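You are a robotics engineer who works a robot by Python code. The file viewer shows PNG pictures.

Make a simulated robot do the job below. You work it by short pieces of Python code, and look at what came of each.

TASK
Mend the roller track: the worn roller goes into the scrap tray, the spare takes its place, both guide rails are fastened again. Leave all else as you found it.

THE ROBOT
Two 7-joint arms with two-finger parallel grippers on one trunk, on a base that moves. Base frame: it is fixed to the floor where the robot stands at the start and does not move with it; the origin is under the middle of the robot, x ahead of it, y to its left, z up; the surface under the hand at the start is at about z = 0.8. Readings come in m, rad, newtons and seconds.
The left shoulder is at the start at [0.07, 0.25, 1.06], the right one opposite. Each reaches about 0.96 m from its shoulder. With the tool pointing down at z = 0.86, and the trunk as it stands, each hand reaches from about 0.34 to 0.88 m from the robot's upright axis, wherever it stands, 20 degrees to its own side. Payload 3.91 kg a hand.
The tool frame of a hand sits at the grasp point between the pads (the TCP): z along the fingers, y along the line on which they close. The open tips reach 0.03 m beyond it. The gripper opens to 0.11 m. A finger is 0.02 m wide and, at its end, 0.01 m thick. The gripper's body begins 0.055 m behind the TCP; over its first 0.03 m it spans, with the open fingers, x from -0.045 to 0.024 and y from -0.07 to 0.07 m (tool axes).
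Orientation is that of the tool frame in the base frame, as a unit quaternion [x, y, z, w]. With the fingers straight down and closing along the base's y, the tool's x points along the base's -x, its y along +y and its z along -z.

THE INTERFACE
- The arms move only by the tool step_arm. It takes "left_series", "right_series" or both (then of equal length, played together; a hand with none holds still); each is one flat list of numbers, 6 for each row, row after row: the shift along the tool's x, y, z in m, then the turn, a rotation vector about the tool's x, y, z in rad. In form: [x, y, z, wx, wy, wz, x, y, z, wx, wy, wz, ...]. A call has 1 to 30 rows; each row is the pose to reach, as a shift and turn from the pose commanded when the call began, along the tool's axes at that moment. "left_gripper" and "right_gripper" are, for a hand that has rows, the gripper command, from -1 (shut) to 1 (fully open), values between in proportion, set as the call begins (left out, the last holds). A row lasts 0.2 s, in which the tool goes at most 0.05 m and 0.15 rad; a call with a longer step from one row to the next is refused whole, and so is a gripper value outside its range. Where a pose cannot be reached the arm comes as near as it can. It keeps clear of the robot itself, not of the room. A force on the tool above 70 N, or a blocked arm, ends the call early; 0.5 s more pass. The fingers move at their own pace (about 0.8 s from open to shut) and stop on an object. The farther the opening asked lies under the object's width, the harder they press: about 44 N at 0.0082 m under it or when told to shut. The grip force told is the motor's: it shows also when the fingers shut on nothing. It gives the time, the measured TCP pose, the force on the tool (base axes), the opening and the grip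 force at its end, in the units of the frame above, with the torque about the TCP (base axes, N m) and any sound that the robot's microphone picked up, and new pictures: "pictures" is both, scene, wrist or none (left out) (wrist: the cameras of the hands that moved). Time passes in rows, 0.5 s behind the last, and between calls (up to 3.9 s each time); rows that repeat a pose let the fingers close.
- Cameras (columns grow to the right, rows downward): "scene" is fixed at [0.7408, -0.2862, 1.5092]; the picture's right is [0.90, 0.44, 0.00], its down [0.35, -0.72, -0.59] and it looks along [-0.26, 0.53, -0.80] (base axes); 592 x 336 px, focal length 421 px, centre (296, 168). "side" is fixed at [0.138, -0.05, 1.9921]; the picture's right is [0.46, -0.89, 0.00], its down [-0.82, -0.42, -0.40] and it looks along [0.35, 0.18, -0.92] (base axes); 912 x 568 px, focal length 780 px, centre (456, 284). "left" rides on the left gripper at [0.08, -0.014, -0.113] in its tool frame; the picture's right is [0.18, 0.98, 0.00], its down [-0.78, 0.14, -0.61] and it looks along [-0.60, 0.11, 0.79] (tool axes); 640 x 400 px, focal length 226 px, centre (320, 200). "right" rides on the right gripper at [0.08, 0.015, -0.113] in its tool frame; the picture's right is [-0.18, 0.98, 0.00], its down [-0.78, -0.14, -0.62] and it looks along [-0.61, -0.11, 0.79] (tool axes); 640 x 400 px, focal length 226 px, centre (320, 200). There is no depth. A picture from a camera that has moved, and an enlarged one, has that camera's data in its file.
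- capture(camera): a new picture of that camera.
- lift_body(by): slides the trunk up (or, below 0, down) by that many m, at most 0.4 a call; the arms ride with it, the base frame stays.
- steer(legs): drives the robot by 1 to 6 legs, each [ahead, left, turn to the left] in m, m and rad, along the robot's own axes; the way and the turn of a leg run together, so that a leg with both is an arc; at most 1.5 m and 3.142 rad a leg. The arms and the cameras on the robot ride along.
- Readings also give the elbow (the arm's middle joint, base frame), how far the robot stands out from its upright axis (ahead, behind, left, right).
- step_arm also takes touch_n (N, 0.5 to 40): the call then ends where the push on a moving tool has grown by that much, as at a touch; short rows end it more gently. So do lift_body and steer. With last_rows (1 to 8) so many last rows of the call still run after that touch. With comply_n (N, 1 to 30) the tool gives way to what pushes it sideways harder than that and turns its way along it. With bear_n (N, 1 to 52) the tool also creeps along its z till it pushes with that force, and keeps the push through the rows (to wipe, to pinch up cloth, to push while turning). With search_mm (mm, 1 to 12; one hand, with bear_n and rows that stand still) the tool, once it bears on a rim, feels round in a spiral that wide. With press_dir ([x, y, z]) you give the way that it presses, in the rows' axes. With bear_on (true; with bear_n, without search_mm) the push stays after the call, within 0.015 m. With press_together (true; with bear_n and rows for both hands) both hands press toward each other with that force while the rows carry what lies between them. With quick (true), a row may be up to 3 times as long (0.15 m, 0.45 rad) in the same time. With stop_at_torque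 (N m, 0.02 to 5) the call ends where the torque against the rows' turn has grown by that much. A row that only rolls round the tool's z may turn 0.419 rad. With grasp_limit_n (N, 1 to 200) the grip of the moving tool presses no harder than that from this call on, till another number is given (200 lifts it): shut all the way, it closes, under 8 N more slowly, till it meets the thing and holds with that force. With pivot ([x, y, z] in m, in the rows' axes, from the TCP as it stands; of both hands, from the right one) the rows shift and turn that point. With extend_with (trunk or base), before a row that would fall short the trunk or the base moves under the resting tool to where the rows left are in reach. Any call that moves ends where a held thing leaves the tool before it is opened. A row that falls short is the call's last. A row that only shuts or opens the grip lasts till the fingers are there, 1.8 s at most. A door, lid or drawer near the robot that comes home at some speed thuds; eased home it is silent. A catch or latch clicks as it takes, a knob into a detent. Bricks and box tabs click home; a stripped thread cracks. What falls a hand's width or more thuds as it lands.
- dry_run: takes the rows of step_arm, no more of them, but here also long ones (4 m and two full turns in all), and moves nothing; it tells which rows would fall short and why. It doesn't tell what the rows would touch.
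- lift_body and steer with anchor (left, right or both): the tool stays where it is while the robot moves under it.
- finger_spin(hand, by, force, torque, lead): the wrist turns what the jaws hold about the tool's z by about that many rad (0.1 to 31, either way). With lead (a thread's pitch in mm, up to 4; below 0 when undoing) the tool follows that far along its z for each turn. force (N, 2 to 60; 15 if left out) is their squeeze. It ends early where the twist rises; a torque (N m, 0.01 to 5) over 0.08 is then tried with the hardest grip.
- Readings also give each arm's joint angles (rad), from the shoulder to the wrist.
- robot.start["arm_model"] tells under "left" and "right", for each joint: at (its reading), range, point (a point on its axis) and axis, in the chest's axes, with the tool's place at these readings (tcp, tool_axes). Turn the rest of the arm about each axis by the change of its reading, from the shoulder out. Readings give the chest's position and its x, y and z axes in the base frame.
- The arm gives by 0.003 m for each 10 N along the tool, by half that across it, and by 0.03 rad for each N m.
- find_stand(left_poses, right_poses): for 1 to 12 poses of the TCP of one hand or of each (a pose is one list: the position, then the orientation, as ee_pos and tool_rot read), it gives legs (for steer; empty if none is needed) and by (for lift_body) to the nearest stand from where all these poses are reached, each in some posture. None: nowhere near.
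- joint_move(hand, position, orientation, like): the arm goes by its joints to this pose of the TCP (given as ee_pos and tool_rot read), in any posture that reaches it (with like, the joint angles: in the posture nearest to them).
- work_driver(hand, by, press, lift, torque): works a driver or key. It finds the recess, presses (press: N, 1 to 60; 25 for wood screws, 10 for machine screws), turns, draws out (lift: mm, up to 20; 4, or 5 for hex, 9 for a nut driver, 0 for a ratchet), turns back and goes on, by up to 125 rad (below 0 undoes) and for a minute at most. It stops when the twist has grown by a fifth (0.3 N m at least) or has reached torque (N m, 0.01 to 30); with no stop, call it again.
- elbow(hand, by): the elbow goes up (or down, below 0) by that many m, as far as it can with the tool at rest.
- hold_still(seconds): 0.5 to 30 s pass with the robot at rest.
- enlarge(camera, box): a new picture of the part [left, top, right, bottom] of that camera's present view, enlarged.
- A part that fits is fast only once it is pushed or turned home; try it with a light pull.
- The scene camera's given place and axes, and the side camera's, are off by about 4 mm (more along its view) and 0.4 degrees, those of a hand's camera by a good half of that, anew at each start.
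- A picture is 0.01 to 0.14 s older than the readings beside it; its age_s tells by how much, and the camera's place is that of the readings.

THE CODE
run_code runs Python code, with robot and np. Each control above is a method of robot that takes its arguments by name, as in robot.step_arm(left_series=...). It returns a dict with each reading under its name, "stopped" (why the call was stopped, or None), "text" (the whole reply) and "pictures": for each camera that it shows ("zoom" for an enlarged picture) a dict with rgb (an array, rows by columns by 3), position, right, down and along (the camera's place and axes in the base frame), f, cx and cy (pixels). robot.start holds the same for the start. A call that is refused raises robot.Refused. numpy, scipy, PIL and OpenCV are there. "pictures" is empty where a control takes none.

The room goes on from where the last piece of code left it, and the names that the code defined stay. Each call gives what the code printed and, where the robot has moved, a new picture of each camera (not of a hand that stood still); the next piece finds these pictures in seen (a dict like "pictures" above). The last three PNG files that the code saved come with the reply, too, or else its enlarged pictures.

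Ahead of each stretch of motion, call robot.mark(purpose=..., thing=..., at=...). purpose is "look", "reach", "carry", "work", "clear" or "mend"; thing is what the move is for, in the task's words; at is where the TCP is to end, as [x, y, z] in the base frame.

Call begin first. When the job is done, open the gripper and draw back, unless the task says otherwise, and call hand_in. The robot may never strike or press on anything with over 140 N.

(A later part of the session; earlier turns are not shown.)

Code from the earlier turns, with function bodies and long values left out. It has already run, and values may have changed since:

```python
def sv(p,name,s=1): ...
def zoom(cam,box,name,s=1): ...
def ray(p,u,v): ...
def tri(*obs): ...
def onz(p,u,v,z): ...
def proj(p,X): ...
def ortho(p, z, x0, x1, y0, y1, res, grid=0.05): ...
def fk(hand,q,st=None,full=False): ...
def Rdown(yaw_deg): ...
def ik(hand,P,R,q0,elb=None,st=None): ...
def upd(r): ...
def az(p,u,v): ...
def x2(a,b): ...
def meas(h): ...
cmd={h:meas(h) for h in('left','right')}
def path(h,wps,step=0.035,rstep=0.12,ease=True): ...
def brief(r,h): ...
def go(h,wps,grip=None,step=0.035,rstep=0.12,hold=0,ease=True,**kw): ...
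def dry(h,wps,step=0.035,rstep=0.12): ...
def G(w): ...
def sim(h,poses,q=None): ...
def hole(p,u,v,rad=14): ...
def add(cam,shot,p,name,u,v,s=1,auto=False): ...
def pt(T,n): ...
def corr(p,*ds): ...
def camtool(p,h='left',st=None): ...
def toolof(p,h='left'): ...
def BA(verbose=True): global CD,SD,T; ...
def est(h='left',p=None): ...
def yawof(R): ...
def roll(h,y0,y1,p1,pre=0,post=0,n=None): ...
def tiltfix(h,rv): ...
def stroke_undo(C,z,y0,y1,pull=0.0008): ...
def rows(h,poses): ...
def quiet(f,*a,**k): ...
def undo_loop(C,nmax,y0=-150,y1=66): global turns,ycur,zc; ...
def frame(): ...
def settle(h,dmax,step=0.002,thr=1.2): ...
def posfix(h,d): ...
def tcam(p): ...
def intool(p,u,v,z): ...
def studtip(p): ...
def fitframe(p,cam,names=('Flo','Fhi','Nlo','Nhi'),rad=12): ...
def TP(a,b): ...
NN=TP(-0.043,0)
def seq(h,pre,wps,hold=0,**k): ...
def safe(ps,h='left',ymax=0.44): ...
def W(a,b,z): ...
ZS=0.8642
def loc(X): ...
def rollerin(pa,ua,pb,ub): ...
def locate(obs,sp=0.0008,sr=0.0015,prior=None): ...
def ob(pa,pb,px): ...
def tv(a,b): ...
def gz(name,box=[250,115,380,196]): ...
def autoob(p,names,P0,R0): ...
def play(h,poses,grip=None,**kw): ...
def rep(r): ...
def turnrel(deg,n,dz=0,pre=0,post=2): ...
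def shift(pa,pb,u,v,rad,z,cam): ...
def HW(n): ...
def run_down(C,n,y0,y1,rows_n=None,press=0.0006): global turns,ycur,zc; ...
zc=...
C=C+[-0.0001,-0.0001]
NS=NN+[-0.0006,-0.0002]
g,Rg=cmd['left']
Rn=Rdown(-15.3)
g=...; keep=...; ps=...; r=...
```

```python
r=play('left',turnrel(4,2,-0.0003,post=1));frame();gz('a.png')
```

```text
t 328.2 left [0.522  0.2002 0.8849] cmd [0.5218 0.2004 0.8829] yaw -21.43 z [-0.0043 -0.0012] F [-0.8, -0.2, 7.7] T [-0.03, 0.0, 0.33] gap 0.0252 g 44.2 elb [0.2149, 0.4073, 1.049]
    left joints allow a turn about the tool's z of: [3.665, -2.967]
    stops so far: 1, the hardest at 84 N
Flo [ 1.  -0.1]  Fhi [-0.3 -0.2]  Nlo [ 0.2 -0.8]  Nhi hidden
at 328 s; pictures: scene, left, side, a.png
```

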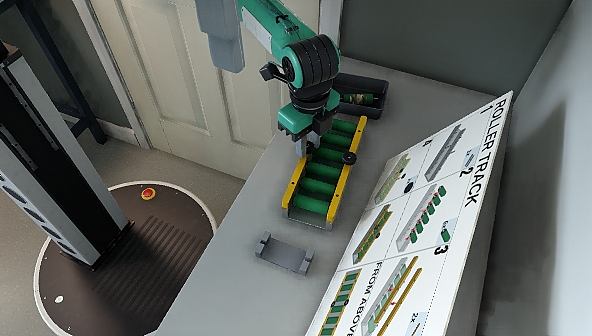

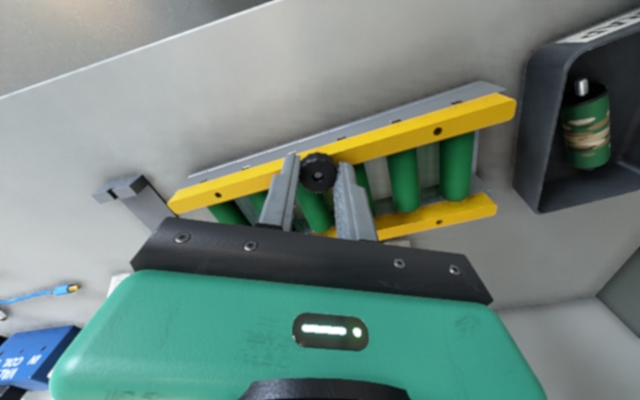

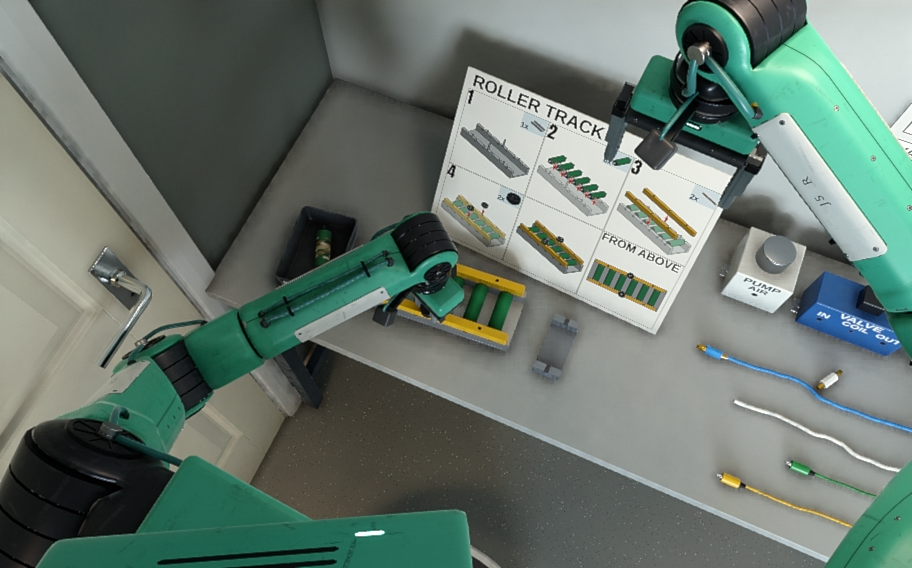

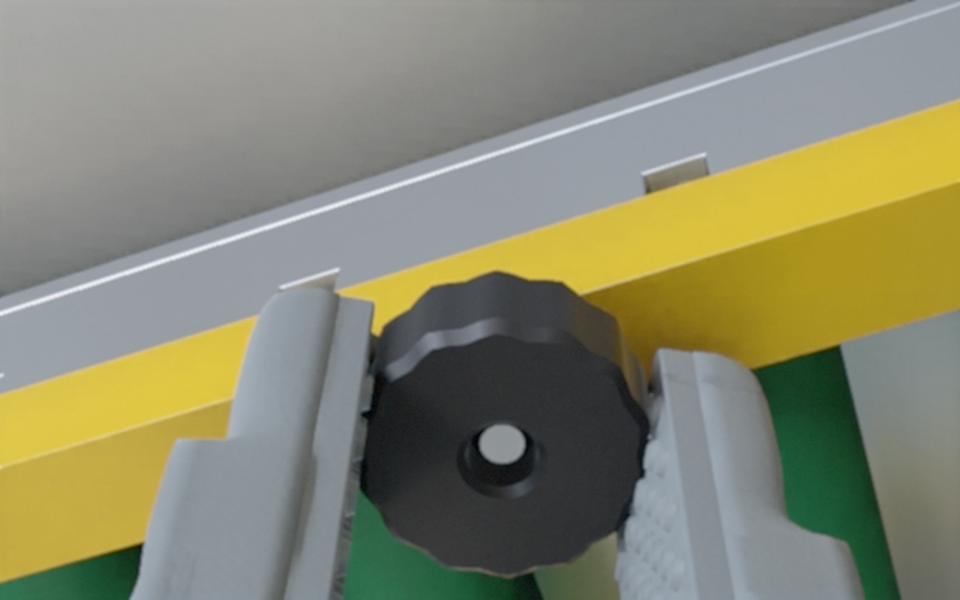

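```python
g,Rg=cmd['left'];g=np.array([g[0],g[1],0.885]);E=[0.49,0.12,0.99]
ps=seq('left',[(g,Rg)]*3,[([g[0],g[1],0.915],Rg,0.02),(E,Rg)])
if safe(ps):
    robot.mark(purpose='clear',thing='roller track',at=E)
    r=play('left',ps,grip=1)
frame();zoom('scene',[240,65,410,285],'a.png',2);zoom('left',[170,40,600,260],'b.png',2);zoom('scene',[265,95,385,235],'c.png',2);
```

```text
9 every row is in reach pred elbow [0.2485 0.3674 1.0467] max y 0.414
t 330.5 left [0.4918 0.1183 0.9883] cmd [0.49 0.12 0.99] yaw -22.26 z [-0.0028  0.0067] F [0.4, 0.2, -0.2] T [0.02, -0.01, 0.0] gap 0.1098 g 0.0 elb [0.2729, 0.3955, 1.0699]
    left joints allow a turn about the tool's z of: [3.84, -2.618]
    stops so far: 1, the hardest at 84 N
Flo [0.9 0. ]  Fhi [-0.3 -0.2]  Nlo [ 0.2 -0.8]  Nhi [-0.3 -0.6]
at 330 s; pictures: scene, left, side, a.png, b.png, c.png
```

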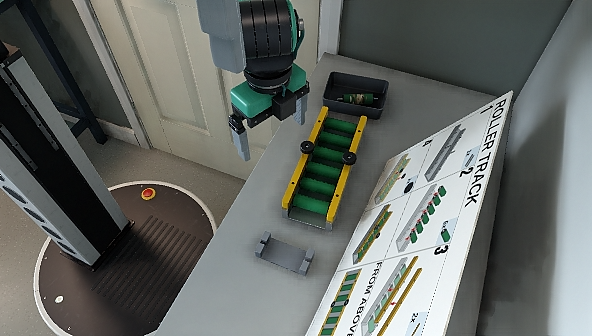

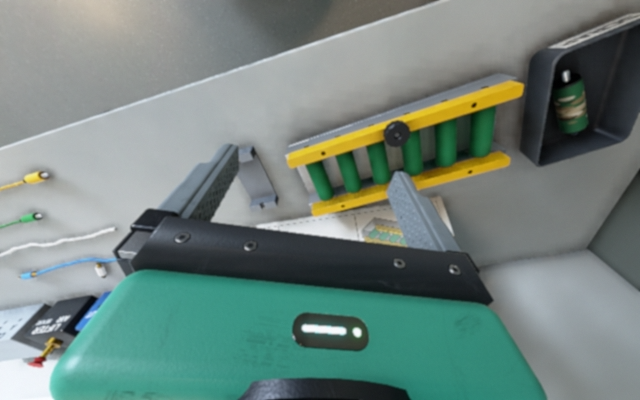

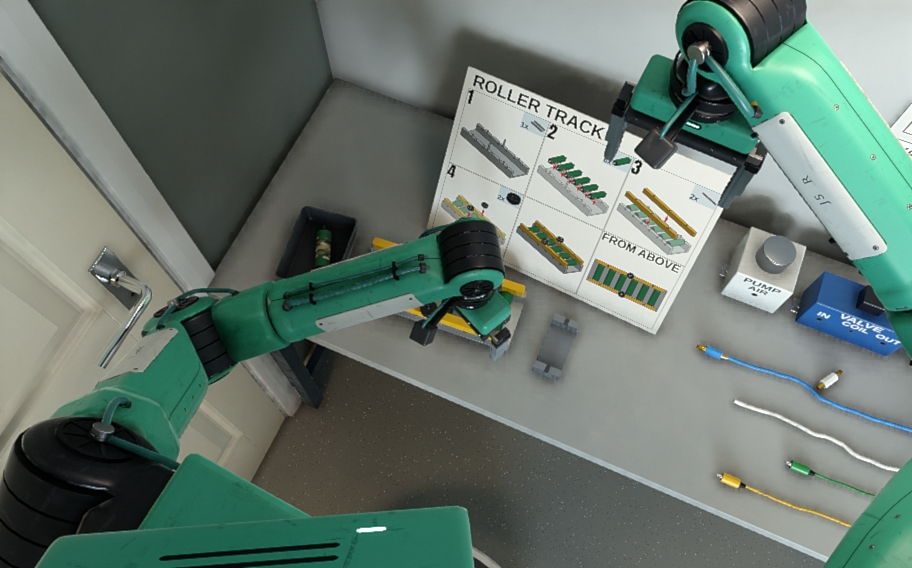

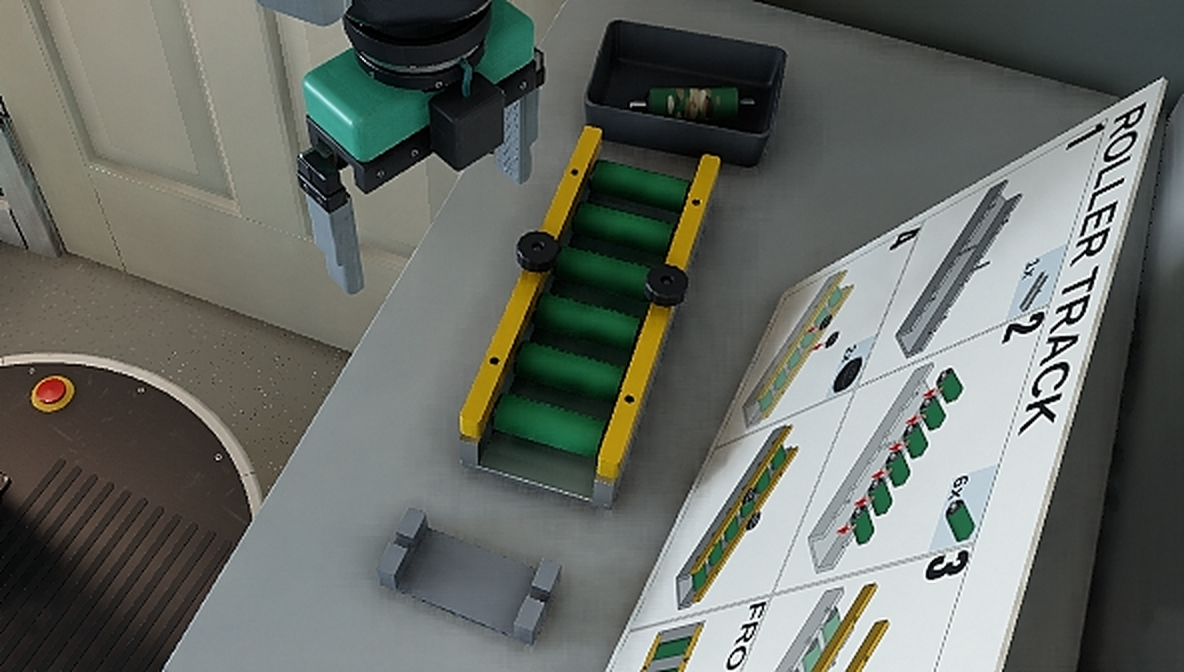

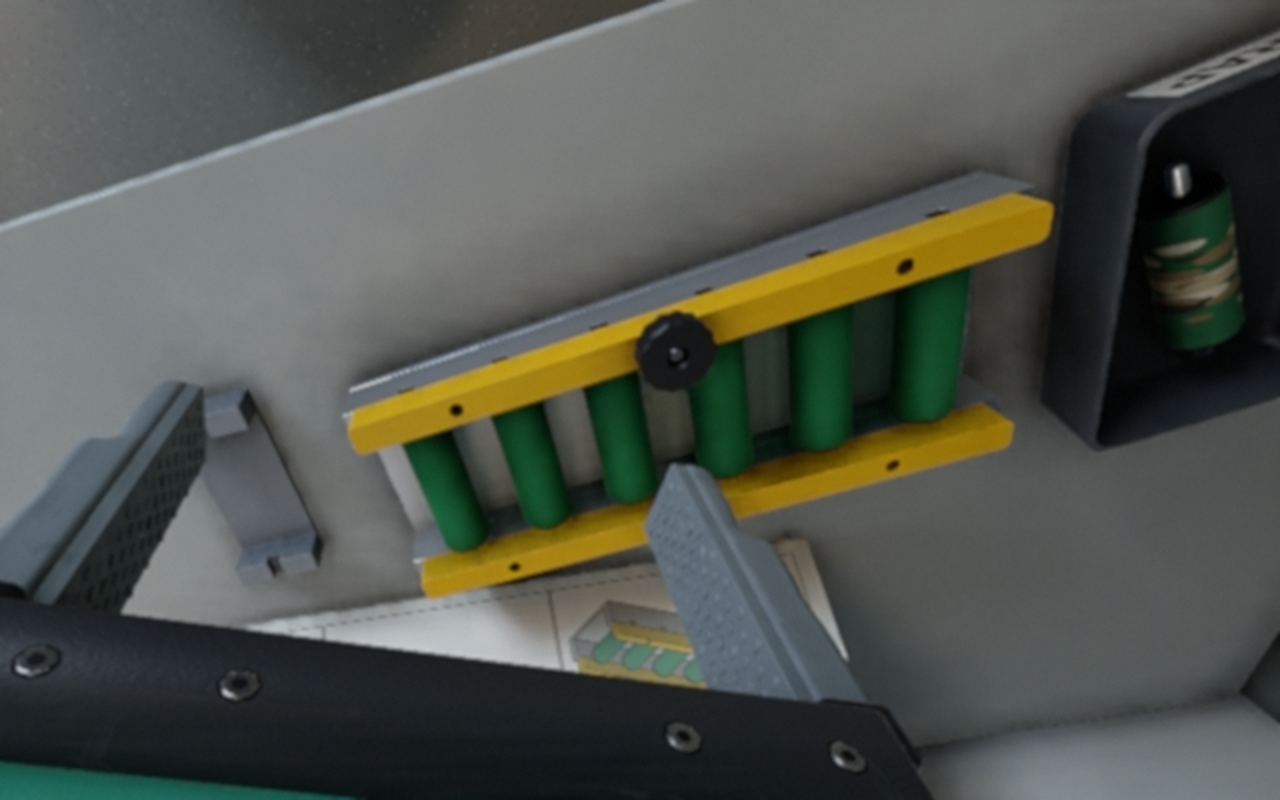

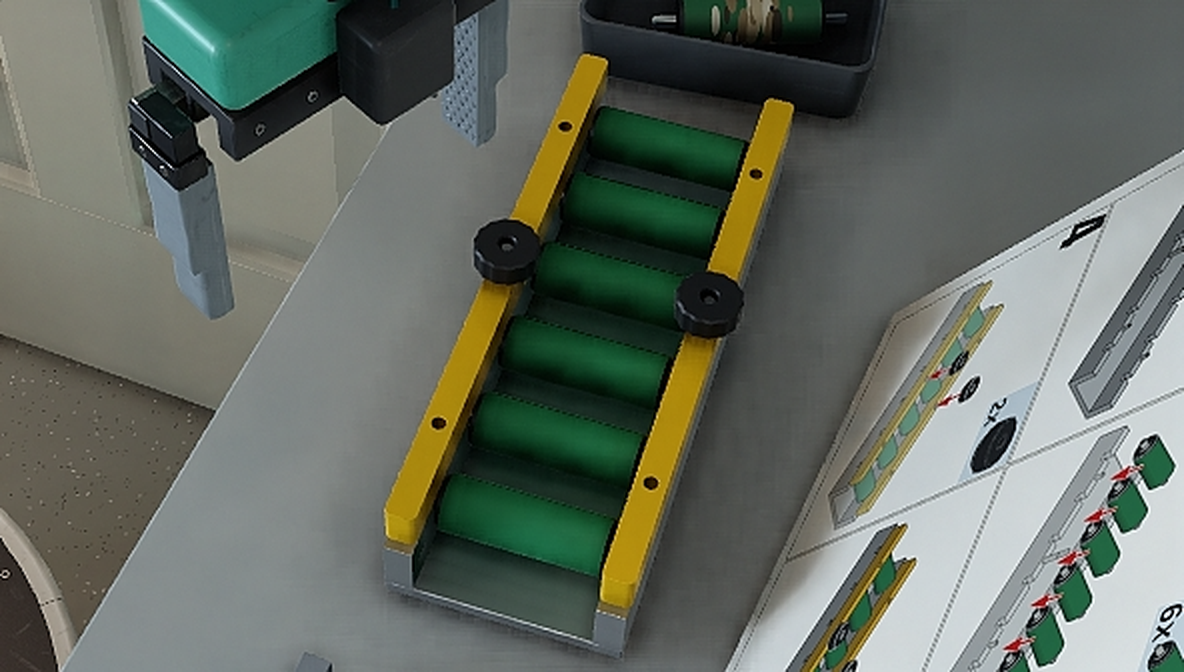

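Request:
hand_in()

```text
Handed in.
```

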